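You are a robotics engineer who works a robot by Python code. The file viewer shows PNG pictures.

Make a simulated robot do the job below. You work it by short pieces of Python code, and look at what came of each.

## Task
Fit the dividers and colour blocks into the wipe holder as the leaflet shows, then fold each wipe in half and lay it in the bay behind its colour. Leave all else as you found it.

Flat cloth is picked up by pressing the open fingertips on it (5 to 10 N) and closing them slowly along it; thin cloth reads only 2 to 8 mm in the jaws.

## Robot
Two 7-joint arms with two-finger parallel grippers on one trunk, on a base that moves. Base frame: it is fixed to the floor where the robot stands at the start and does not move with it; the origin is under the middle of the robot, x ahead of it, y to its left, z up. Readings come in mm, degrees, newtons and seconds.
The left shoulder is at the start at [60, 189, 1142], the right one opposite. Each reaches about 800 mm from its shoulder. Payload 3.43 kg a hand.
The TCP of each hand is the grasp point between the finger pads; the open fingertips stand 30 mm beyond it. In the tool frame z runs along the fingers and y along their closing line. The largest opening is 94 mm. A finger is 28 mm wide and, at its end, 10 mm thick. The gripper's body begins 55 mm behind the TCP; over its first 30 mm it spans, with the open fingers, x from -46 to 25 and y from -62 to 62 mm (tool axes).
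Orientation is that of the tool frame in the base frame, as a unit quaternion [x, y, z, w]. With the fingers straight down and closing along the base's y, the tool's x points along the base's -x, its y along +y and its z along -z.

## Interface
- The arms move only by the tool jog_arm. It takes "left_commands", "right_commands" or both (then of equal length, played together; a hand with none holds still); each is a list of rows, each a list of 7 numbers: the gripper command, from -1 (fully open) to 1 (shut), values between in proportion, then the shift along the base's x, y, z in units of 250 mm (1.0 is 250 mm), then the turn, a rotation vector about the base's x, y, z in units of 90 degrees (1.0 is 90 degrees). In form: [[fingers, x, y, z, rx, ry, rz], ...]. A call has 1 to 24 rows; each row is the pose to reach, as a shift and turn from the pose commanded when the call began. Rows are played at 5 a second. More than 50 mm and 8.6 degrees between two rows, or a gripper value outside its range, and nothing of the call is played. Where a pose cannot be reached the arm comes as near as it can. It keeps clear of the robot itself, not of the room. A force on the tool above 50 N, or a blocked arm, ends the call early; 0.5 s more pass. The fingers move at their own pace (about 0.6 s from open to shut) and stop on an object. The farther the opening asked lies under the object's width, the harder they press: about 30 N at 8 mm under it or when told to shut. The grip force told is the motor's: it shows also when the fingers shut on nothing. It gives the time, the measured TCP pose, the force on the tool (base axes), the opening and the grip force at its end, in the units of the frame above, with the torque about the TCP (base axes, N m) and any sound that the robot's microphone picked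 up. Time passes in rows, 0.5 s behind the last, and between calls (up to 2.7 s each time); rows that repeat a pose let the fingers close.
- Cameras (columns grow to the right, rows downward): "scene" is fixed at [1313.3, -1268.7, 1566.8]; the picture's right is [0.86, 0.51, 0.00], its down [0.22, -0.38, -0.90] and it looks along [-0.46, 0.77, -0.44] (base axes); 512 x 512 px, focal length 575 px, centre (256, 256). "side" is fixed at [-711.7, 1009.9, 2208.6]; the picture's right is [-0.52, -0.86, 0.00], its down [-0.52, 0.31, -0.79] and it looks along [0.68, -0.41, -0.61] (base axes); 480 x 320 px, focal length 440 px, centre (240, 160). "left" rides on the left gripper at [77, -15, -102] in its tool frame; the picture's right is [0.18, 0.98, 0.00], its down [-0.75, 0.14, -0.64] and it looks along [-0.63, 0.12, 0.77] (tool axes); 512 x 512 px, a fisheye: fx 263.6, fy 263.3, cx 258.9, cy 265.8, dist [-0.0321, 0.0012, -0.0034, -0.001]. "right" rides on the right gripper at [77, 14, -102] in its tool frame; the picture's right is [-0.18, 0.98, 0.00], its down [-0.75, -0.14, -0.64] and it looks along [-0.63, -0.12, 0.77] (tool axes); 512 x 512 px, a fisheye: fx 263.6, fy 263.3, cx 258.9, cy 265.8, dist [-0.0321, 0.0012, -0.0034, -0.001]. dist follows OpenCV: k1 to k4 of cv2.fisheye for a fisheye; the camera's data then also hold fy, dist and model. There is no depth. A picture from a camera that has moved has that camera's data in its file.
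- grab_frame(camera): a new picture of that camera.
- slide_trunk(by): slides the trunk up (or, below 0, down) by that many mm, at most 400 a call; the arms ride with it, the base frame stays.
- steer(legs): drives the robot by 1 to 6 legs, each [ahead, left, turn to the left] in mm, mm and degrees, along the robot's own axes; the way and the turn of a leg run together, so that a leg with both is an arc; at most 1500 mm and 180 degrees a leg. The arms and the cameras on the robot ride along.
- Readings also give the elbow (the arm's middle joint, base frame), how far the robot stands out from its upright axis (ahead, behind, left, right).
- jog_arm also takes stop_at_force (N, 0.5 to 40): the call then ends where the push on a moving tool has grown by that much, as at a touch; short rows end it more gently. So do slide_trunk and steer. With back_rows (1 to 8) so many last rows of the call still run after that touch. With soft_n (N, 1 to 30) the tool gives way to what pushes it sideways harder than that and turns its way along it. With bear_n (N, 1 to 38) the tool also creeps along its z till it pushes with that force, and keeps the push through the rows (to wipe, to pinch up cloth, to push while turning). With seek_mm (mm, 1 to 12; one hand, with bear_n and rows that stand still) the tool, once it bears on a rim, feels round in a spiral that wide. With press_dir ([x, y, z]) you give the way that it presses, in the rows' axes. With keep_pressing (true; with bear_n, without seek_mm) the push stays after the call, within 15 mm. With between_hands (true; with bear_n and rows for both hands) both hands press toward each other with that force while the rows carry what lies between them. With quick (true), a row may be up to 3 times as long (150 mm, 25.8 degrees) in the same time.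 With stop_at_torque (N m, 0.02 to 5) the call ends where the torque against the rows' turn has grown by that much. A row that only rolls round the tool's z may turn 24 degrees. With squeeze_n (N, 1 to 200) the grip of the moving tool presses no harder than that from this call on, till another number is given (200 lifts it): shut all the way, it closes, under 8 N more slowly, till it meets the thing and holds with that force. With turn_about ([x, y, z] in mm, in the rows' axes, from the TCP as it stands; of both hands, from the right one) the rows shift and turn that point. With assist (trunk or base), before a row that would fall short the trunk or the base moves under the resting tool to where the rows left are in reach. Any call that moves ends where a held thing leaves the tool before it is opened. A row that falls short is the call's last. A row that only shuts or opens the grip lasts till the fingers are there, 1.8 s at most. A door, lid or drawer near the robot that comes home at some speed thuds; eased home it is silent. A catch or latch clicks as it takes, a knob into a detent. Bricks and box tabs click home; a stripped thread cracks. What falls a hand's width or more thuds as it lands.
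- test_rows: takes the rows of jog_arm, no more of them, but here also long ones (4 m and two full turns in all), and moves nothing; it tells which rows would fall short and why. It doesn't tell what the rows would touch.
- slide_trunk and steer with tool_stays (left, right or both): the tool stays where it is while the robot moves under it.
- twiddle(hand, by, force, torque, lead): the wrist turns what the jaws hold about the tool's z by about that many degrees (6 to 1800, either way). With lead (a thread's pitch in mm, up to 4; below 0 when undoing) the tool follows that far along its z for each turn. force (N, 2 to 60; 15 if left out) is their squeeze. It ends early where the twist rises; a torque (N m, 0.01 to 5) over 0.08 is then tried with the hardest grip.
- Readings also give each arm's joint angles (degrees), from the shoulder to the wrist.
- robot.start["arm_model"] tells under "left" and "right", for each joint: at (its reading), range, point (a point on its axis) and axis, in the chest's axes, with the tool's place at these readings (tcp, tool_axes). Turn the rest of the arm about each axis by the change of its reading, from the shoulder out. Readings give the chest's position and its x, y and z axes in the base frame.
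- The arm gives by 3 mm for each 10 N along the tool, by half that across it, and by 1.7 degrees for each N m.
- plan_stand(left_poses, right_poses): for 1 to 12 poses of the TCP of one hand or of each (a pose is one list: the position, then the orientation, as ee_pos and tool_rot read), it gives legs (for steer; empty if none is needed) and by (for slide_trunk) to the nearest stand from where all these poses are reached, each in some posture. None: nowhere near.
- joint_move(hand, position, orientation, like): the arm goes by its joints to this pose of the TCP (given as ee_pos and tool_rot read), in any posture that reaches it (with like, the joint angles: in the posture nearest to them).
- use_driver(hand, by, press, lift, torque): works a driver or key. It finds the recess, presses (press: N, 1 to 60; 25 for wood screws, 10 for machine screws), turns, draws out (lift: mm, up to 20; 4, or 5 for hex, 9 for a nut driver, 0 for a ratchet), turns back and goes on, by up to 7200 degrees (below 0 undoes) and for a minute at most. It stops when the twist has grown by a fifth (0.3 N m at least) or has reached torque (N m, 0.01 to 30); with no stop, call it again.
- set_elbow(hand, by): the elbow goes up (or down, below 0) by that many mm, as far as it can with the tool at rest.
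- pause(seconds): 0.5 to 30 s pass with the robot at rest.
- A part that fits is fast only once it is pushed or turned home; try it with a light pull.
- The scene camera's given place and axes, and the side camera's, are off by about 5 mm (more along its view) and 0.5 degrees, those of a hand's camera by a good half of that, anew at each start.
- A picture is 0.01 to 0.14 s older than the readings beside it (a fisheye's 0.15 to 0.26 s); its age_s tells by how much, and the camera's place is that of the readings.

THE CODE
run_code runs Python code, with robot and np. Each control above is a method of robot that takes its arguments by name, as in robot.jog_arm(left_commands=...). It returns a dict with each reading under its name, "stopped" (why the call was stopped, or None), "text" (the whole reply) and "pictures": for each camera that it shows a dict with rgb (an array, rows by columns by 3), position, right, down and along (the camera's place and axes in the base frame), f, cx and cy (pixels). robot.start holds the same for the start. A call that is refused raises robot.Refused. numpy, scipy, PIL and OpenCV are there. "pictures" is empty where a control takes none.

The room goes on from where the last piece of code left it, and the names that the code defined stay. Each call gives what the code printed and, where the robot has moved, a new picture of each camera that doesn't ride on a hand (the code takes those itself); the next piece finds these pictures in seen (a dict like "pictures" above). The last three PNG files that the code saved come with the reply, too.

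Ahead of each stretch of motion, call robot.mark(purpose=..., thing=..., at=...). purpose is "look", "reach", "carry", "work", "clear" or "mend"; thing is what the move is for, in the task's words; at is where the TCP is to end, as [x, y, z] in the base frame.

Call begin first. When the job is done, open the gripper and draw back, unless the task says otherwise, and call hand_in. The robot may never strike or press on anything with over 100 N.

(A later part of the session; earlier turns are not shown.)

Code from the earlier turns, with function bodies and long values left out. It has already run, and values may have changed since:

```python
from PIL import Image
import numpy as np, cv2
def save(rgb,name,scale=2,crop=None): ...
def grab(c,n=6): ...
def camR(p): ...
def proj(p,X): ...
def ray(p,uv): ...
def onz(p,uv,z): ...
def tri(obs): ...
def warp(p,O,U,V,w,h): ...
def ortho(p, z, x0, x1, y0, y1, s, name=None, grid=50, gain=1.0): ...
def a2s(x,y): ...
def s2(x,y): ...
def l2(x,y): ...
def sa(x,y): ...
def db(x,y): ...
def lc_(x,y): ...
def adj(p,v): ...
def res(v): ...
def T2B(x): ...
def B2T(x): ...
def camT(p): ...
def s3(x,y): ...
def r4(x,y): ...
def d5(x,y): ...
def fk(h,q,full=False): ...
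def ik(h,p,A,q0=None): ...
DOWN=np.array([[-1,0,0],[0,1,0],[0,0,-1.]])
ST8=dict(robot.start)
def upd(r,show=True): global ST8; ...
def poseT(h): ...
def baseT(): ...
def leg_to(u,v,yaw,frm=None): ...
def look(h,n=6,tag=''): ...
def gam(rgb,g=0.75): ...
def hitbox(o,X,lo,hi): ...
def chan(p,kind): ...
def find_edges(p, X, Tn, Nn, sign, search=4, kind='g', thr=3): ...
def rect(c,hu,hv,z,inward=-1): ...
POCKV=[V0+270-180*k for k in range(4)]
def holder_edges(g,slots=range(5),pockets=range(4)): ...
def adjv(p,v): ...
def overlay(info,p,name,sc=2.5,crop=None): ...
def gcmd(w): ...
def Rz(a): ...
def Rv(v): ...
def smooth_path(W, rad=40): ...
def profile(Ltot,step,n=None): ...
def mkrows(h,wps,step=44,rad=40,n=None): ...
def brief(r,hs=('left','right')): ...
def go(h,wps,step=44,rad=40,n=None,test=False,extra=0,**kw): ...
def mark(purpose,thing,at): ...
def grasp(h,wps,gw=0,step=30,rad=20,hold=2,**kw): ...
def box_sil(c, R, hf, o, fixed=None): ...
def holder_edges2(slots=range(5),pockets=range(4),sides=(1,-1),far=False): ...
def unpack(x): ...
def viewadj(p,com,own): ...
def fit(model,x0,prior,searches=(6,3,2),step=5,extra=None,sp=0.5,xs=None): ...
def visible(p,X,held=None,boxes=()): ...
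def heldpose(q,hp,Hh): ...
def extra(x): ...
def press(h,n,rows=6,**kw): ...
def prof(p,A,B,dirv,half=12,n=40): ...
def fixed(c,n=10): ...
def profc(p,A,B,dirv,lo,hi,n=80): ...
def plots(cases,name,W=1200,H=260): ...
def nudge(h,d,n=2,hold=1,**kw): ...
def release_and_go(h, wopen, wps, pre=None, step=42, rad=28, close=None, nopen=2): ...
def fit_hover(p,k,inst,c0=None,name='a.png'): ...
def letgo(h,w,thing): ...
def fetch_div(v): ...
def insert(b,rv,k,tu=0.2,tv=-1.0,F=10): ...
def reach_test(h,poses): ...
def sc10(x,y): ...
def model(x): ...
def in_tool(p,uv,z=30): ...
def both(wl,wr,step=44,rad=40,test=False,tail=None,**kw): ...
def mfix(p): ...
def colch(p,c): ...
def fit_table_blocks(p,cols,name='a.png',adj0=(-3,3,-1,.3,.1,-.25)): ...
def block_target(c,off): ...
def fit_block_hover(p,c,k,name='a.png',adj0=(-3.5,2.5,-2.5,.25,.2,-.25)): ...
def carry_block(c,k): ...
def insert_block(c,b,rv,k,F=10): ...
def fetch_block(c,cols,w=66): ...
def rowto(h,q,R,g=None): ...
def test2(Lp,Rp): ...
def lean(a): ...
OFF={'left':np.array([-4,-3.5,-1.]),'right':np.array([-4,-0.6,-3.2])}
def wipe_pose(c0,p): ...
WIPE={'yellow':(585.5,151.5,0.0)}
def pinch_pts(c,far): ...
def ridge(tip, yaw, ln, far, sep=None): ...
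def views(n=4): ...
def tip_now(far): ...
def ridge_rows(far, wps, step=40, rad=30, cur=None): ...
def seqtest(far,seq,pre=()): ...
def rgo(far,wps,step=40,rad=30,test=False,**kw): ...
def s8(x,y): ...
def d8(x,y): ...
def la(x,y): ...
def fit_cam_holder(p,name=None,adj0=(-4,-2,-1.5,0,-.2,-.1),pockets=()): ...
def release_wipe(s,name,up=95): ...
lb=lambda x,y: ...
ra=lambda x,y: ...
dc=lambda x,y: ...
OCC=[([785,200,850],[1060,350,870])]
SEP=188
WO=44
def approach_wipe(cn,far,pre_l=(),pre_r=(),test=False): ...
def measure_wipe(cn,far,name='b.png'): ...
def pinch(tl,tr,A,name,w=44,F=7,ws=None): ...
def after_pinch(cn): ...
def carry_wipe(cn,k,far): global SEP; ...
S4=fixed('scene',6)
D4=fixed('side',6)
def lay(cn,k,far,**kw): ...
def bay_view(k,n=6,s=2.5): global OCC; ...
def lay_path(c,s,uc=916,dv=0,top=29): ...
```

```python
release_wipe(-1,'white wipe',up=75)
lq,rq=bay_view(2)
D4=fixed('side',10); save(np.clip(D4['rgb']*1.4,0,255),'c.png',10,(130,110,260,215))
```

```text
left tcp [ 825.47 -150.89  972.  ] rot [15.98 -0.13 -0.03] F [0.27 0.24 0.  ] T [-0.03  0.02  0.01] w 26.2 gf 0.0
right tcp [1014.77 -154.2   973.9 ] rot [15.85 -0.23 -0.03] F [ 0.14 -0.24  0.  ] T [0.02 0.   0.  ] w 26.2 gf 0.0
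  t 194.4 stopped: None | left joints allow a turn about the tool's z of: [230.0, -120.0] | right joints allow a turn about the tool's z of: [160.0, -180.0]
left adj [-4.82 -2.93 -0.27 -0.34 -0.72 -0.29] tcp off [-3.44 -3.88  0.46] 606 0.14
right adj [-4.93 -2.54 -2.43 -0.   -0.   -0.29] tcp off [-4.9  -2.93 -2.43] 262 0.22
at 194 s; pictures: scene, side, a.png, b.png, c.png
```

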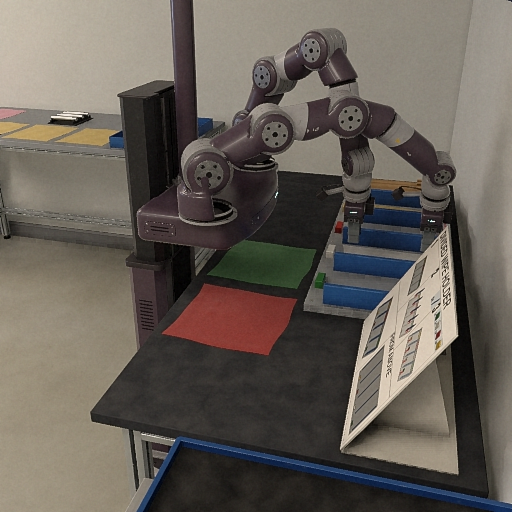

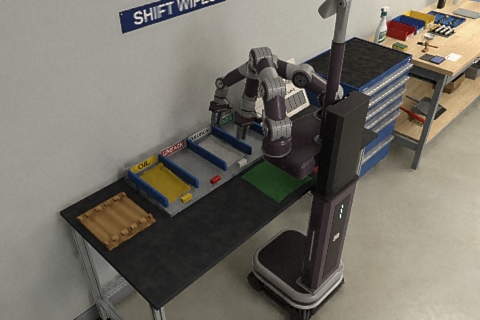

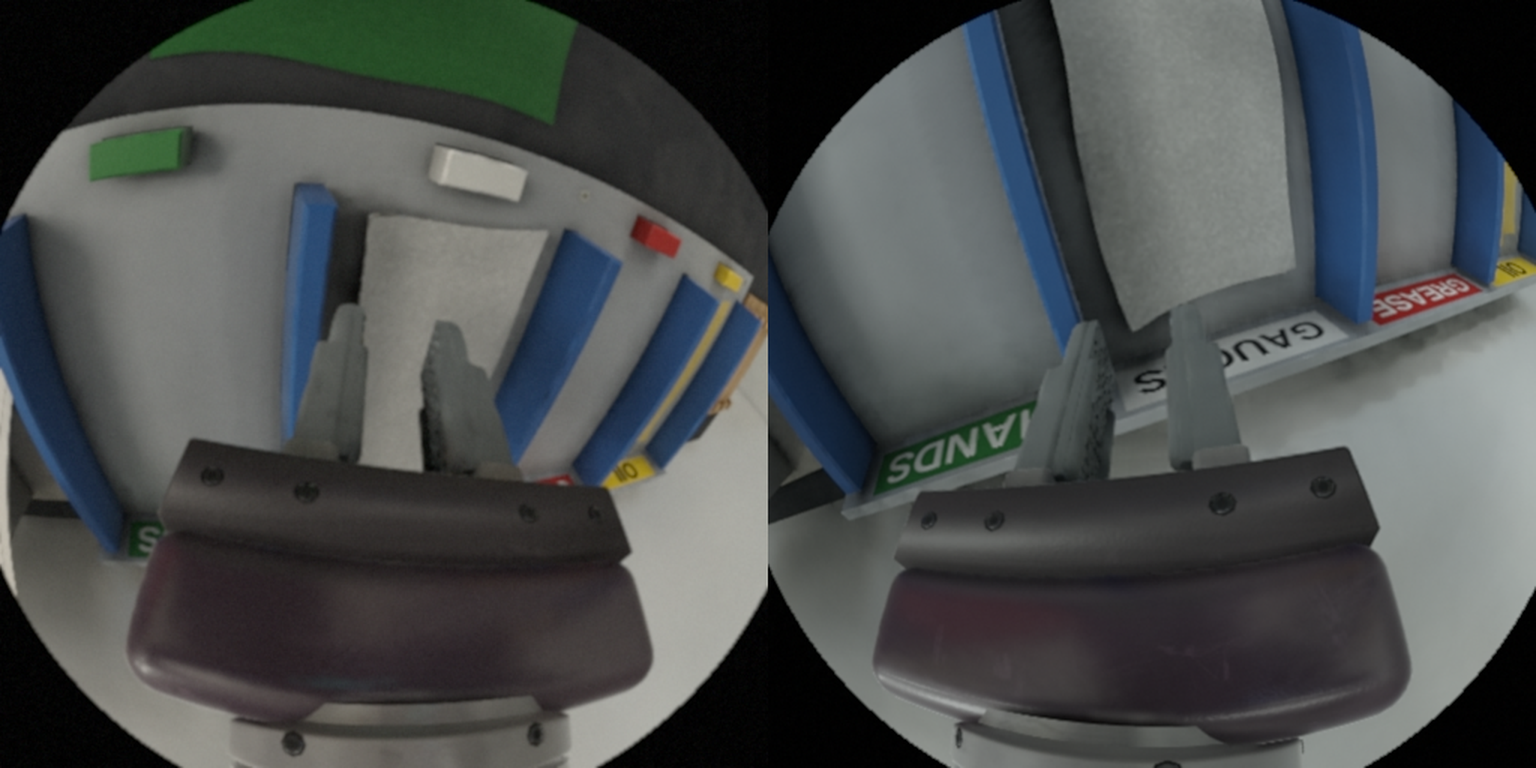

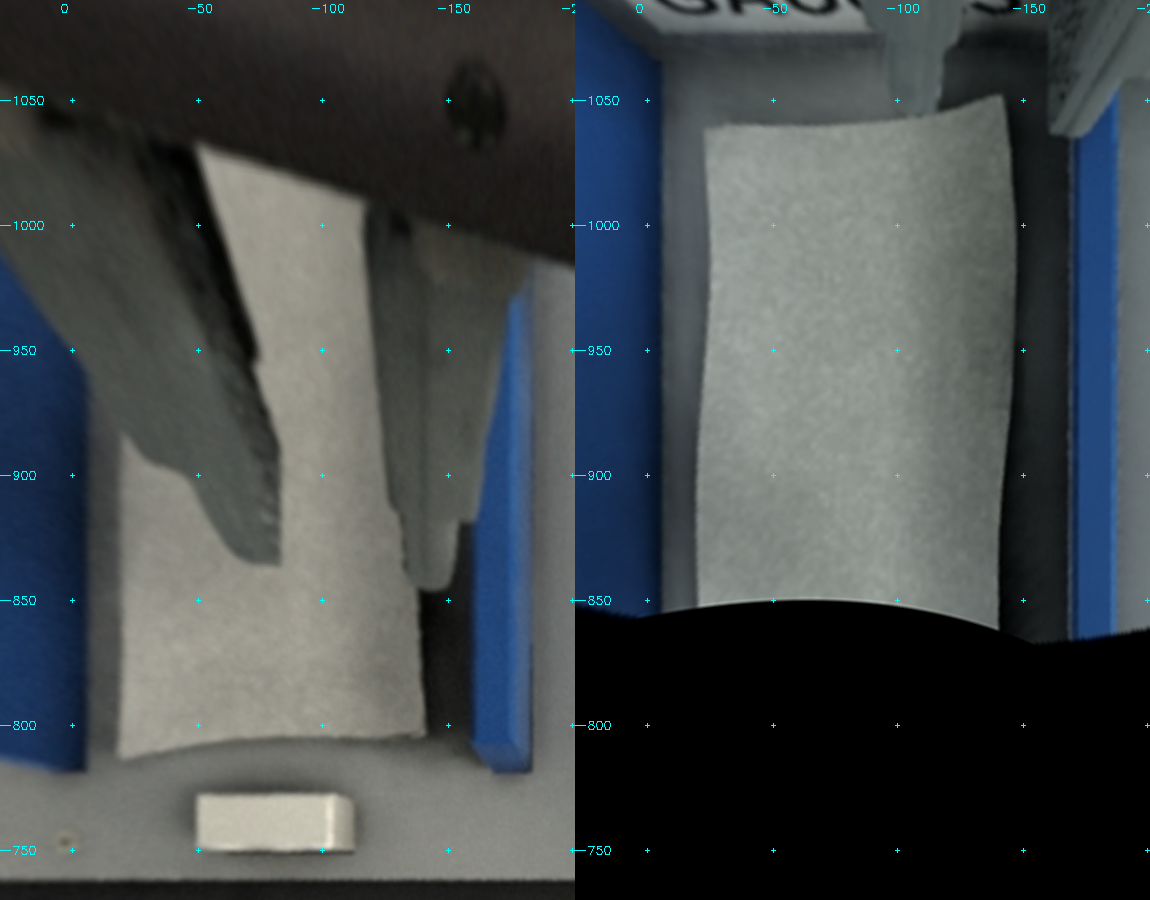

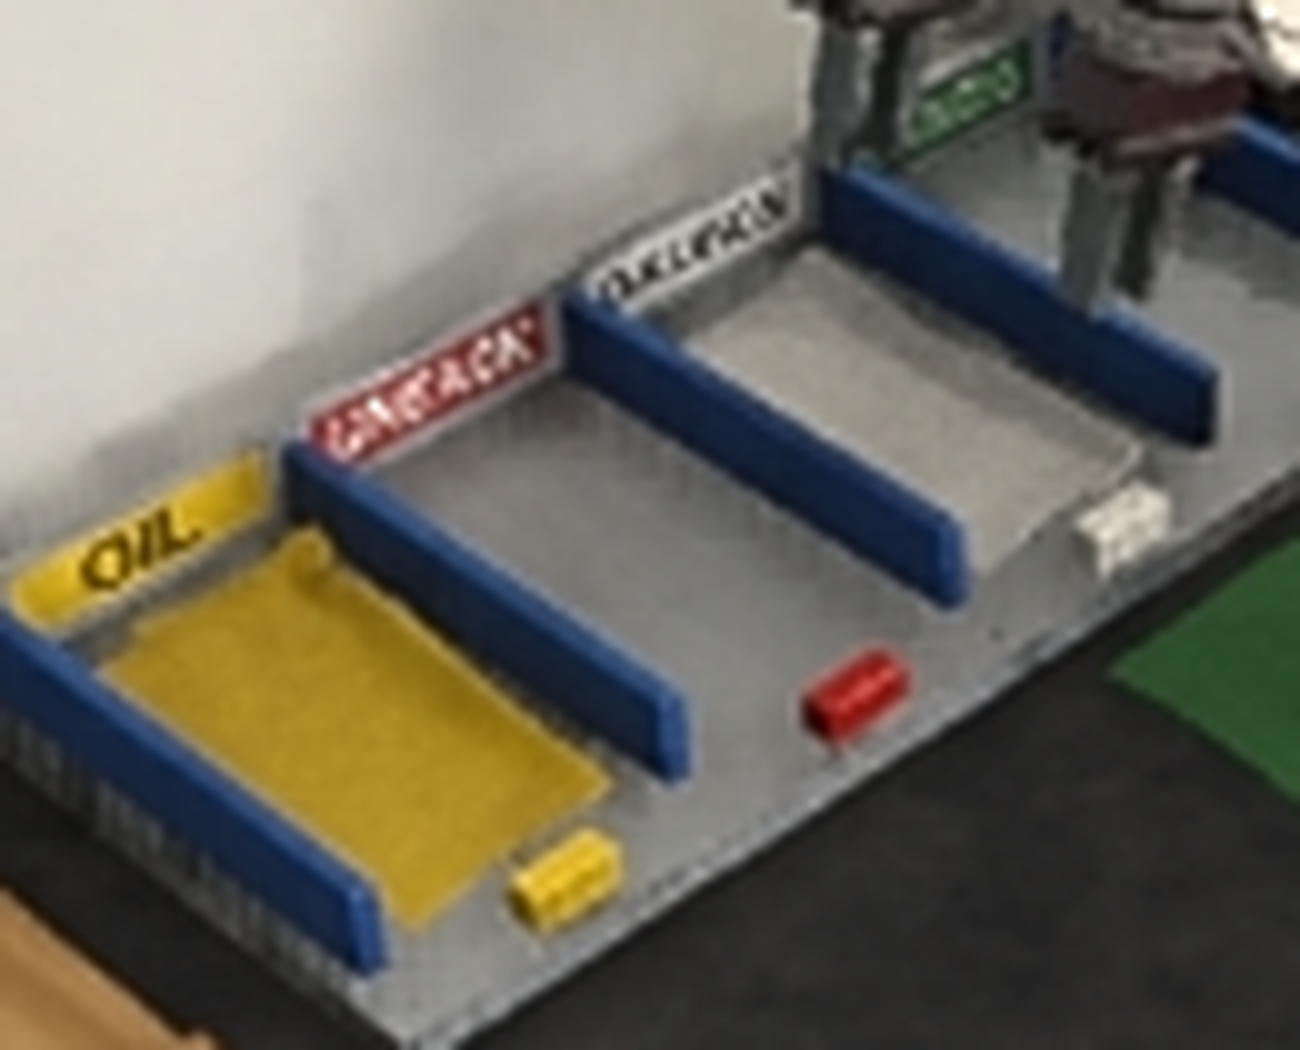

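```python
SEP=188
tgt=approach_wipe('red','right')
r_=upd(robot.steer(legs=[leg_to(*tgt)]),False); brief(r_); print(baseT())
M=measure_wipe('red','right')
```

```text
4 every row is in reach (195, -541, 0)
left tcp [ 764.94 -143.06  964.9 ] rot [ 0.01  0.11 -3.64] F [0.1  0.39 0.3 ] T [-0.05  0.02  0.01] w 44.4 gf 0.0
right tcp [ 952.48 -158.31  965.4 ] rot [ 0.36  0.07 -3.41] F [-0.22 -0.04  0.  ] T [-0.01 -0.02  0.  ] w 44.4 gf 0.0
  t 195.8 stopped: None | left joints allow a turn about the tool's z of: [230.0, -200.0] | right joints allow a turn about the tool's z of: [130.0, -200.0]
left tcp [ 502.35 -431.83  964.2 ] rot [-0.08  0.24 -2.71] F [0.08 0.29 0.5 ] T [-0.02  0.01  0.01] w 44.4 gf 0.1
right tcp [ 689.58 -444.01  964.5 ] rot [ 0.37  0.18 -2.48] F [0. 0. 0.] T [0.   0.01 0.  ] w 44.4 gf 0.1
  t 198.4 stopped: None | 
[ 202.65 -543.47    0.  ]
left sides [ 127.9 -116. ] end -120.7 pinch [ 496.39 -435.43]
right sides [ 124.7 -118.7] end 129.4 pinch [ 683.85 -450.18]
at 198 s; pictures: scene, side, a.png, b.png
```

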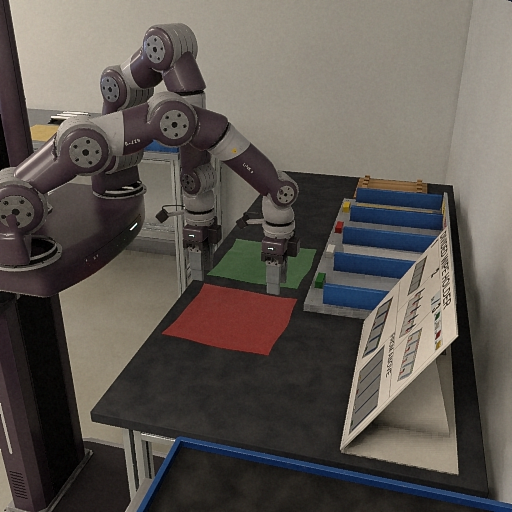

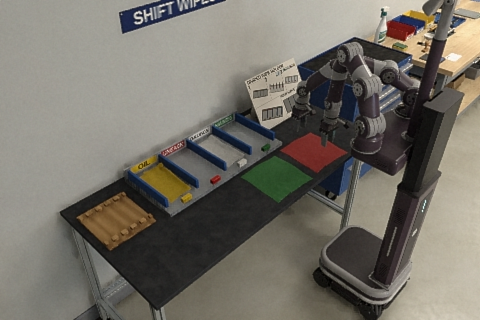

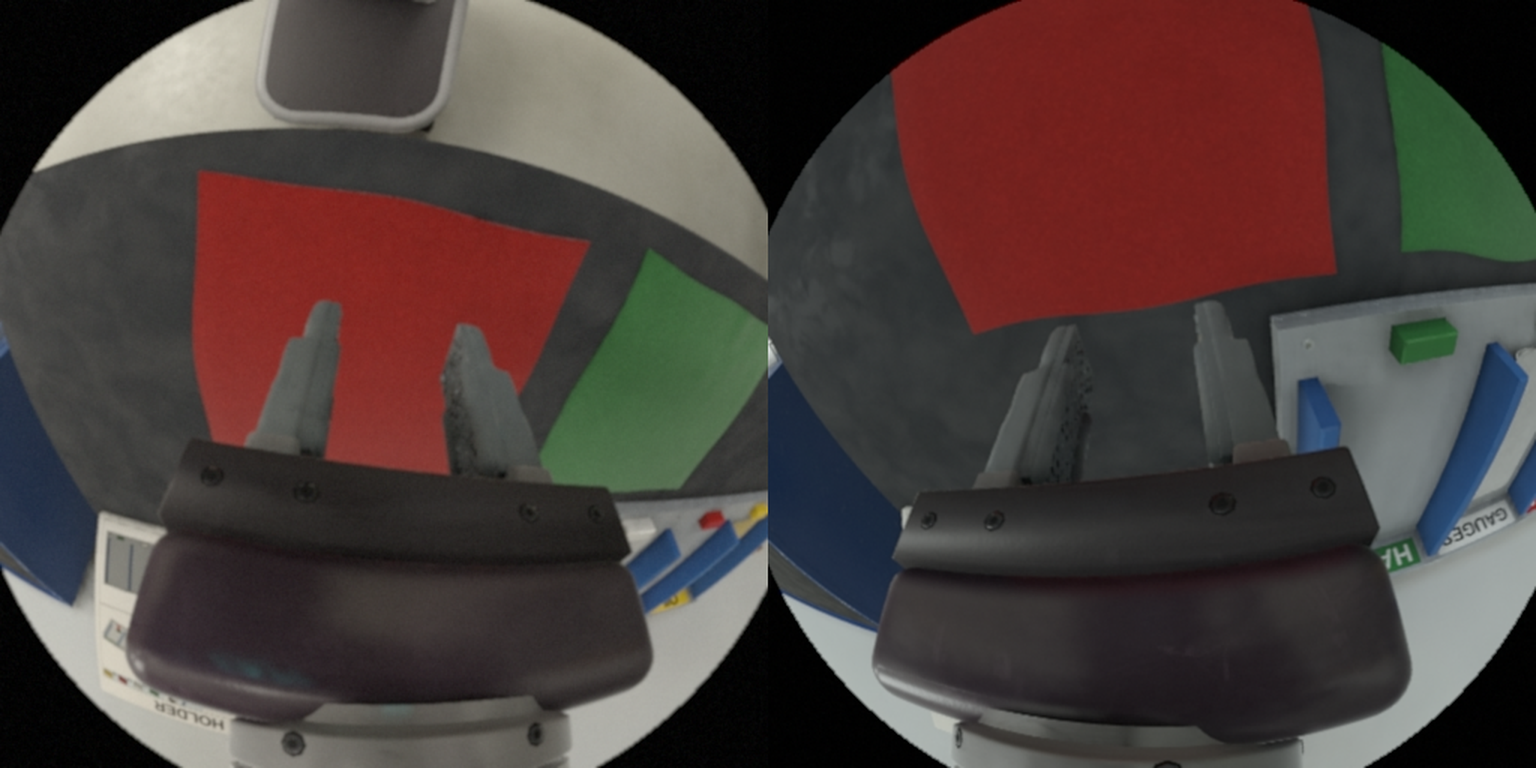

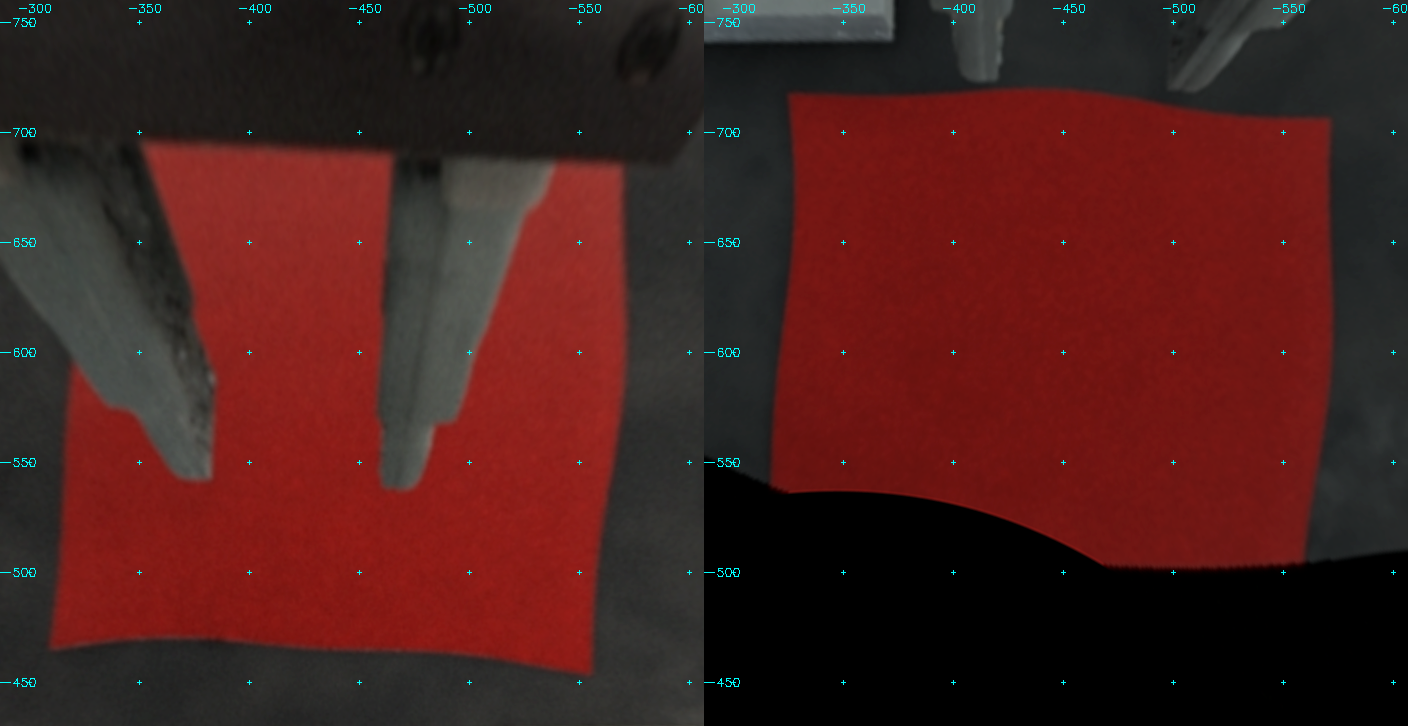

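```python
pinch(np.array([496.4,-435.7,872.5]),np.array([683.6,-450.3,874.5]),Rz(-3.6)@DOWN,'red wipe')
l,r=after_pinch('red')
```

```text
left tcp [ 494.91 -437.19  873.5 ] rot [ 0.23 -0.03 -3.75] F [0.15 0.17 0.3 ] T [-0.02  0.03  0.01] w 44.4 gf 0.1
right tcp [ 681.88 -451.88  875.9 ] rot [-0.14 -0.21 -3.52] F [ 0.1  -0.03  0.6 ] T [-0.01  0.01  0.  ] w 44.4 gf 0.1
  t 200.0 stopped: None | left joints allow a turn about the tool's z of: [350.0, -320.0] | right joints allow a turn about the tool's z of: [130.0, -210.0]
left tcp [ 495.74 -437.2   870.8 ] rot [-0.11  0.01 -3.75] F [-0.59 -3.36  5.4 ] T [-0.09  0.05  0.05] w 2.4 gf 30.7
right tcp [ 682.72 -451.07  872.6 ] rot [ 0.21 -0.14 -3.75] F [-2.43  0.96  6.8 ] T [0.03 0.06 0.  ] w 7.0 gf 5.2
  t 206.7 stopped: None | left joints allow a turn about the tool's z of: [350.0, -320.0] | right joints allow a turn about the tool's z of: [130.0, -210.0]
at 207 s; pictures: scene, side, a.png, b.png, c.png
```

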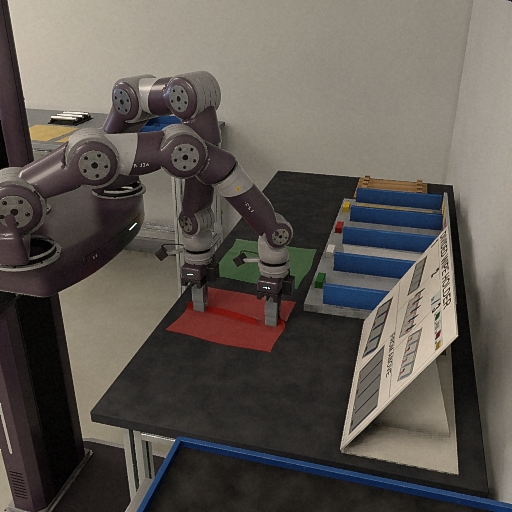

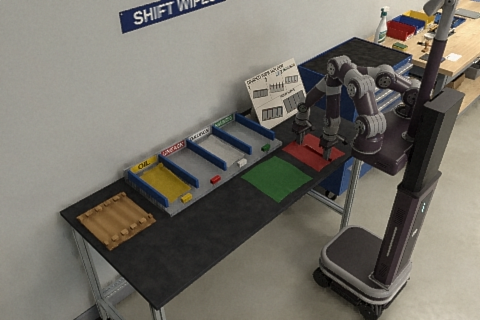

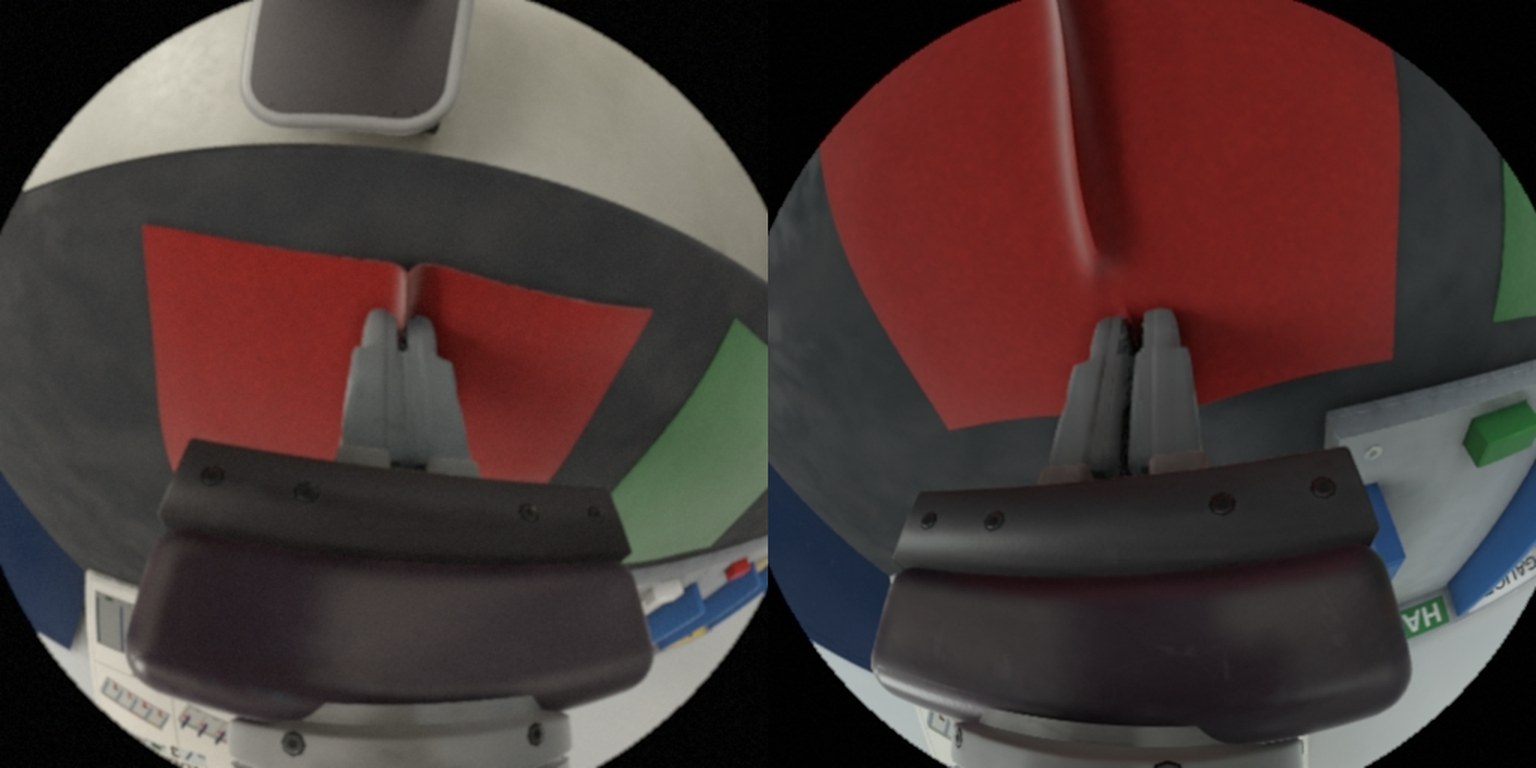

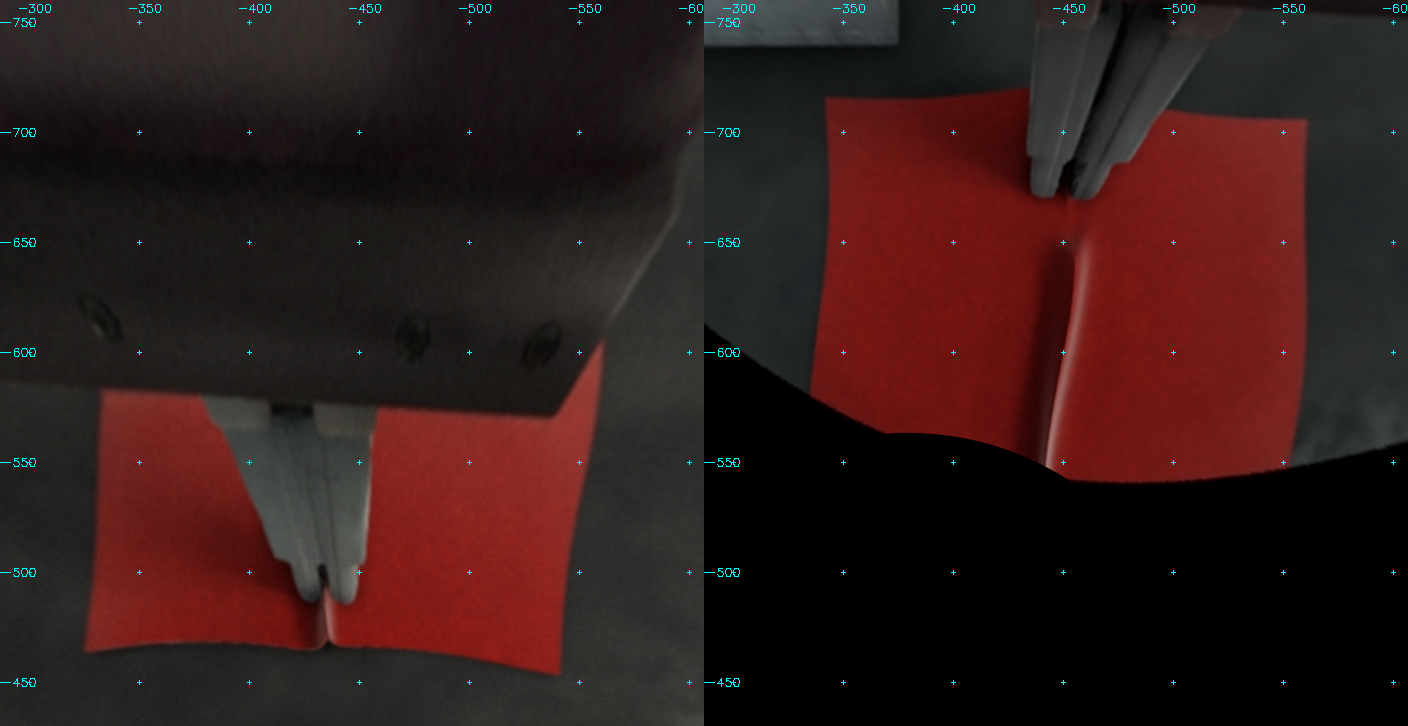

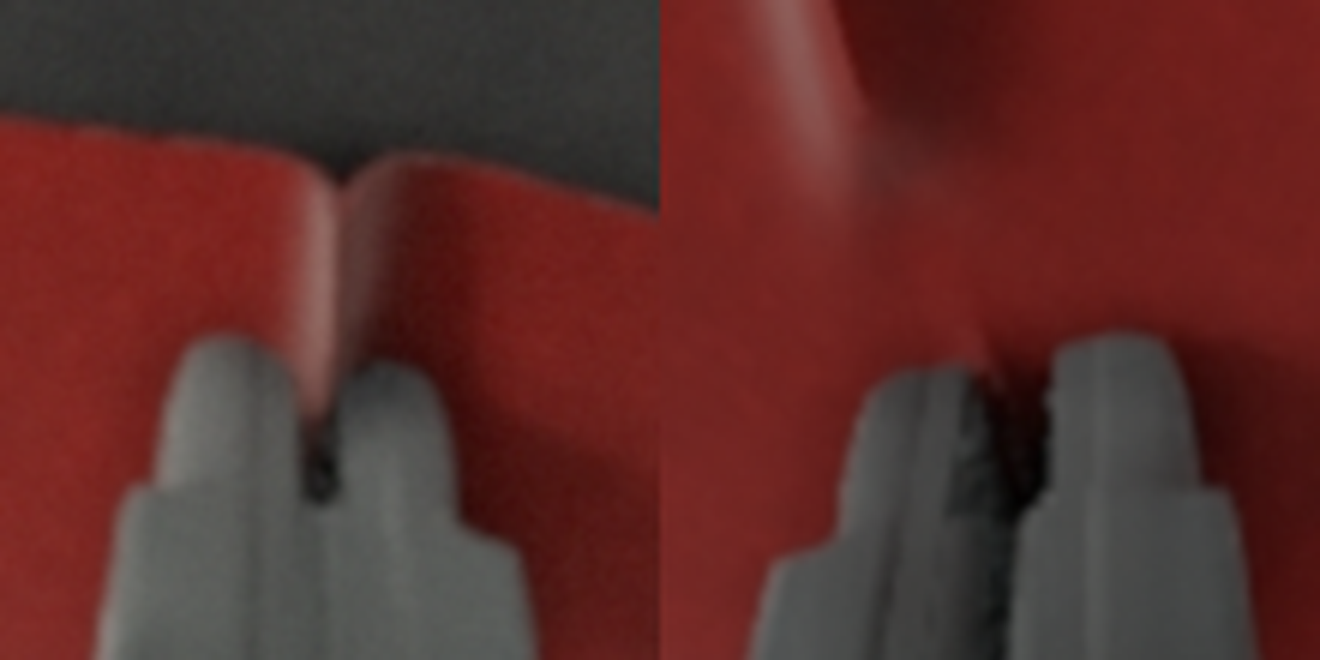

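```python
pr,Ar=poseT('right'); mark('work','red wipe',pr+[0,0,30])
rows=[[1,0,0,z/250,0,0,0] for z in (0,3,8,15,23,30)]
r_=upd(robot.jog_arm(left_commands=rows,right_commands=rows),False); brief(r_)
l,r=after_pinch('red')
S4=fixed('scene',6); save(gam(S4['rgb']),'b.png',8,(155,240,315,365))
```

```text
left tcp [ 495.12 -436.42  899.2 ] rot [-0.1   0.13 -3.75] F [0.78 0.21 0.1 ] T [-0.03  0.01  0.02] w 2.4 gf 30.0
right tcp [ 682.25 -451.67  898.8 ] rot [ 0.13  0.1  -3.75] F [-0.8   0.11  0.3 ] T [-0.03  0.02  0.  ] w 2.4 gf 29.9
  t 208.5 stopped: None | left joints allow a turn about the tool's z of: [190.0, -320.0] | right joints allow a turn about the tool's z of: [130.0, -210.0]
at 208 s; pictures: scene, side, a.png, c.png, b.png
```

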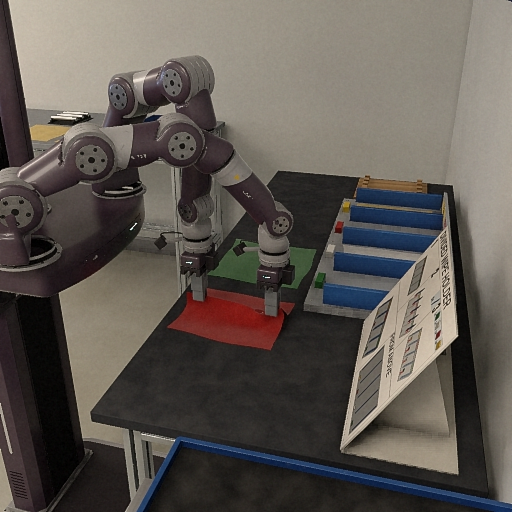

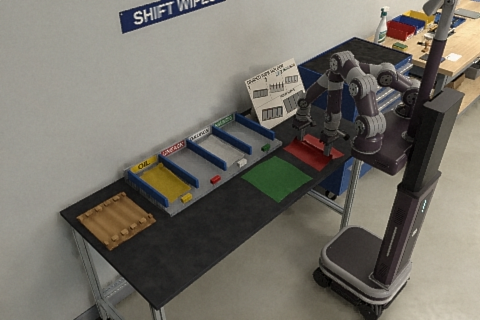

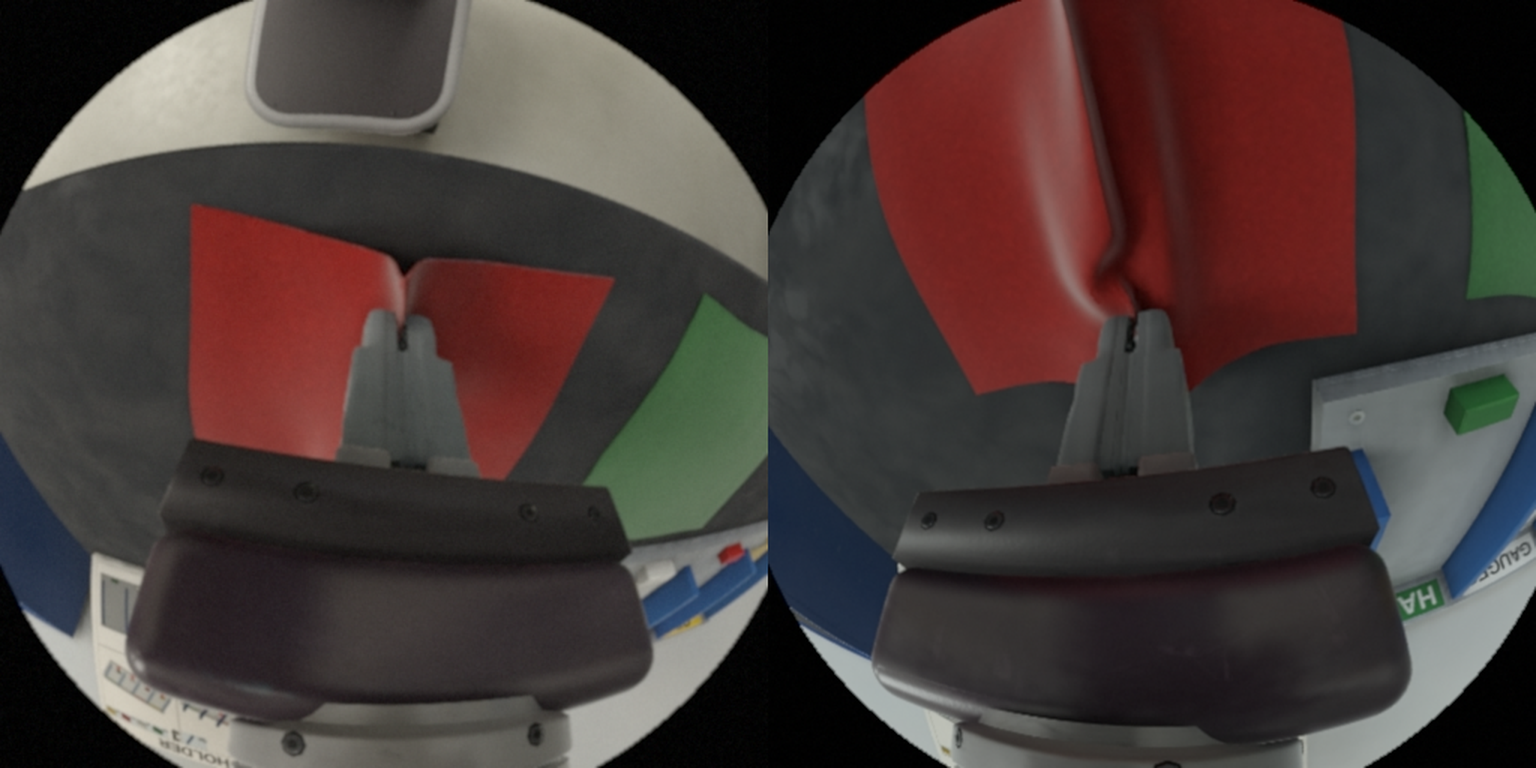

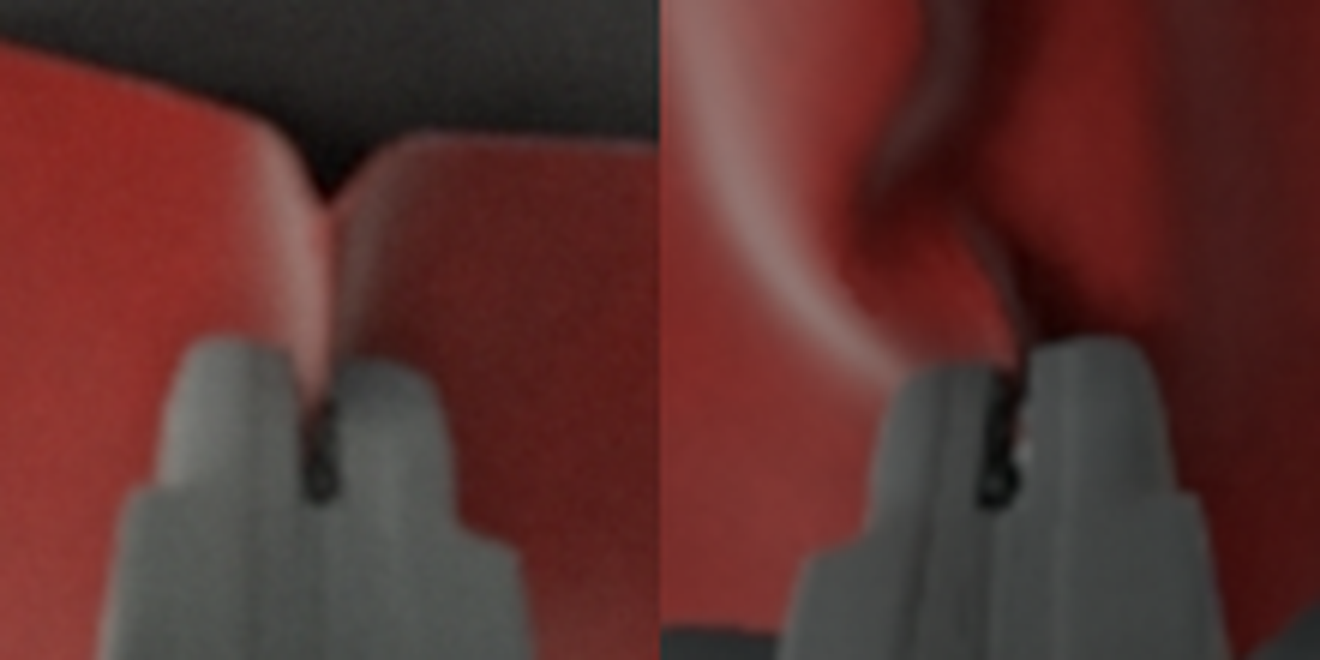

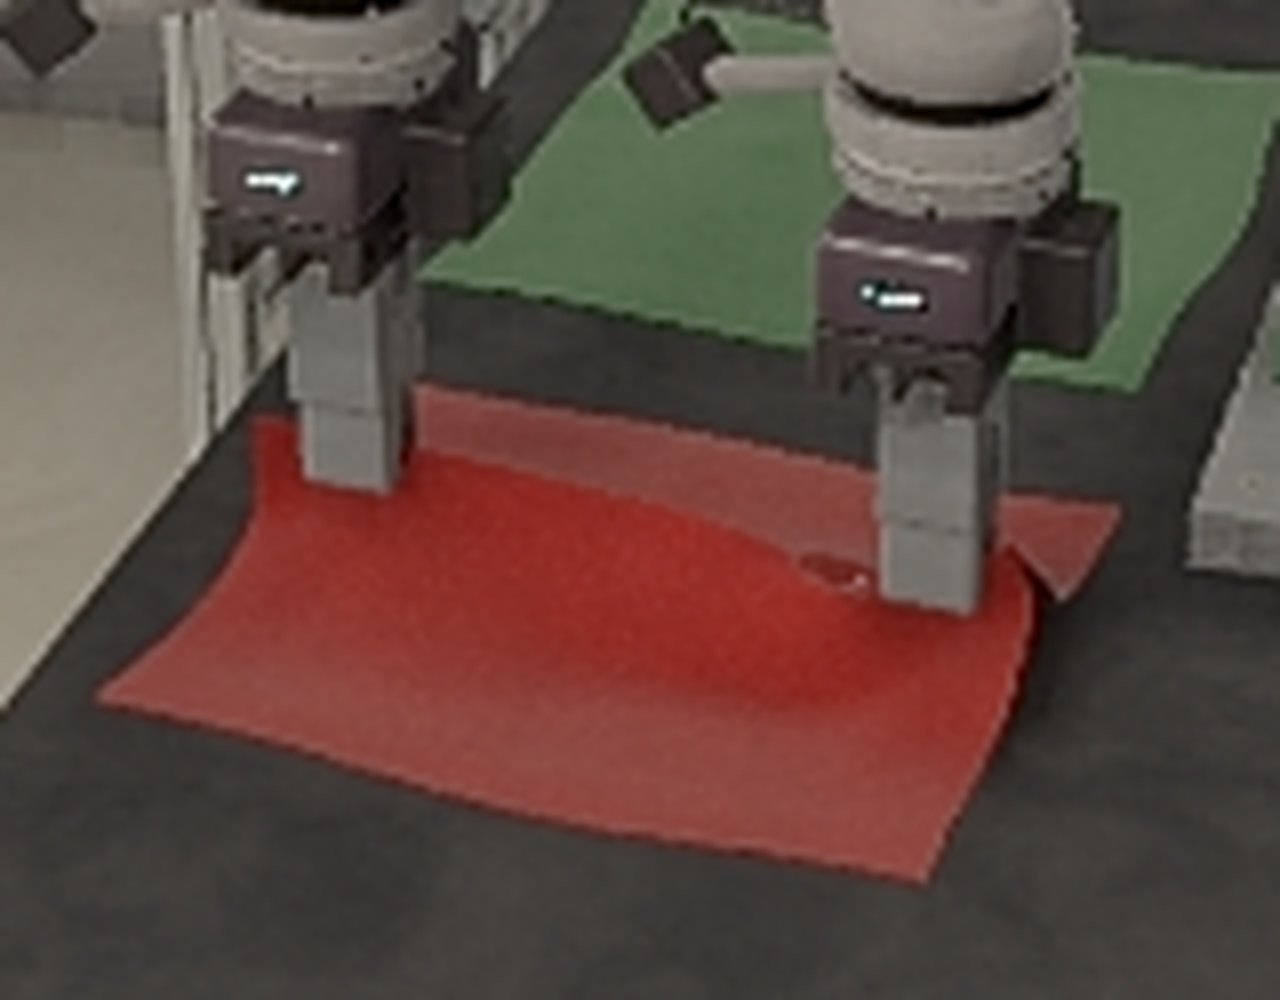

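```python
print(poseT('left'), poseT('right'), baseT(), SEP, WO, OFF)
```

```text
(array([ 495.12, -436.42,  899.2 ]), array([[-1.  ,  0.07, -0.  ],
       [ 0.07,  1.  , -0.  ],
       [ 0.  , -0.  , -1.  ]])) (array([ 682.25, -451.67,  898.8 ]), array([[-1.  ,  0.07, -0.  ],
       [ 0.07,  1.  ,  0.  ],
       [ 0.  ,  0.  , -1.  ]])) [ 202.65 -543.47    0.  ] 188 44 {'left': array([-4. , -3.5, -1. ]), 'right': array([-4. , -0.6, -3.2])}
at 208 s; pictures: none, as the robot has not moved
```

```python
l,r=views(6)
save(np.hstack([gam(l['rgb']),gam(r['rgb'])]),'a.png',2)
sc=fixed('scene'); sd=fixed('side')
save(gam(sc['rgb']),'b.png',2)
```

```text
at 208 s; pictures: b.png
```

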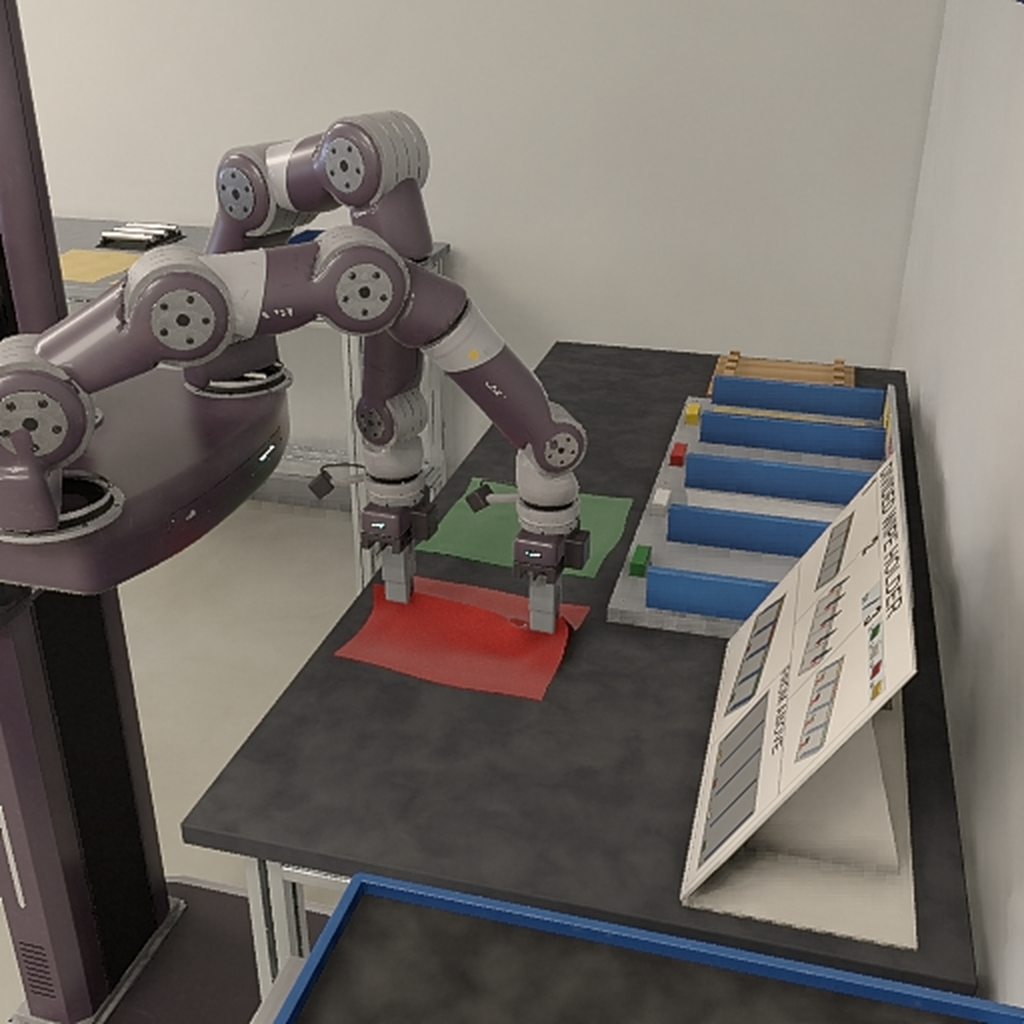

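```python
save(np.hstack([gam(l['rgb']),gam(r['rgb'])]),'c.png',1.8)
save(gam(sc['rgb']),'d.png',6,crop=(160,270,310,360))
```

```text
at 208 s; pictures: c.png, d.png
```

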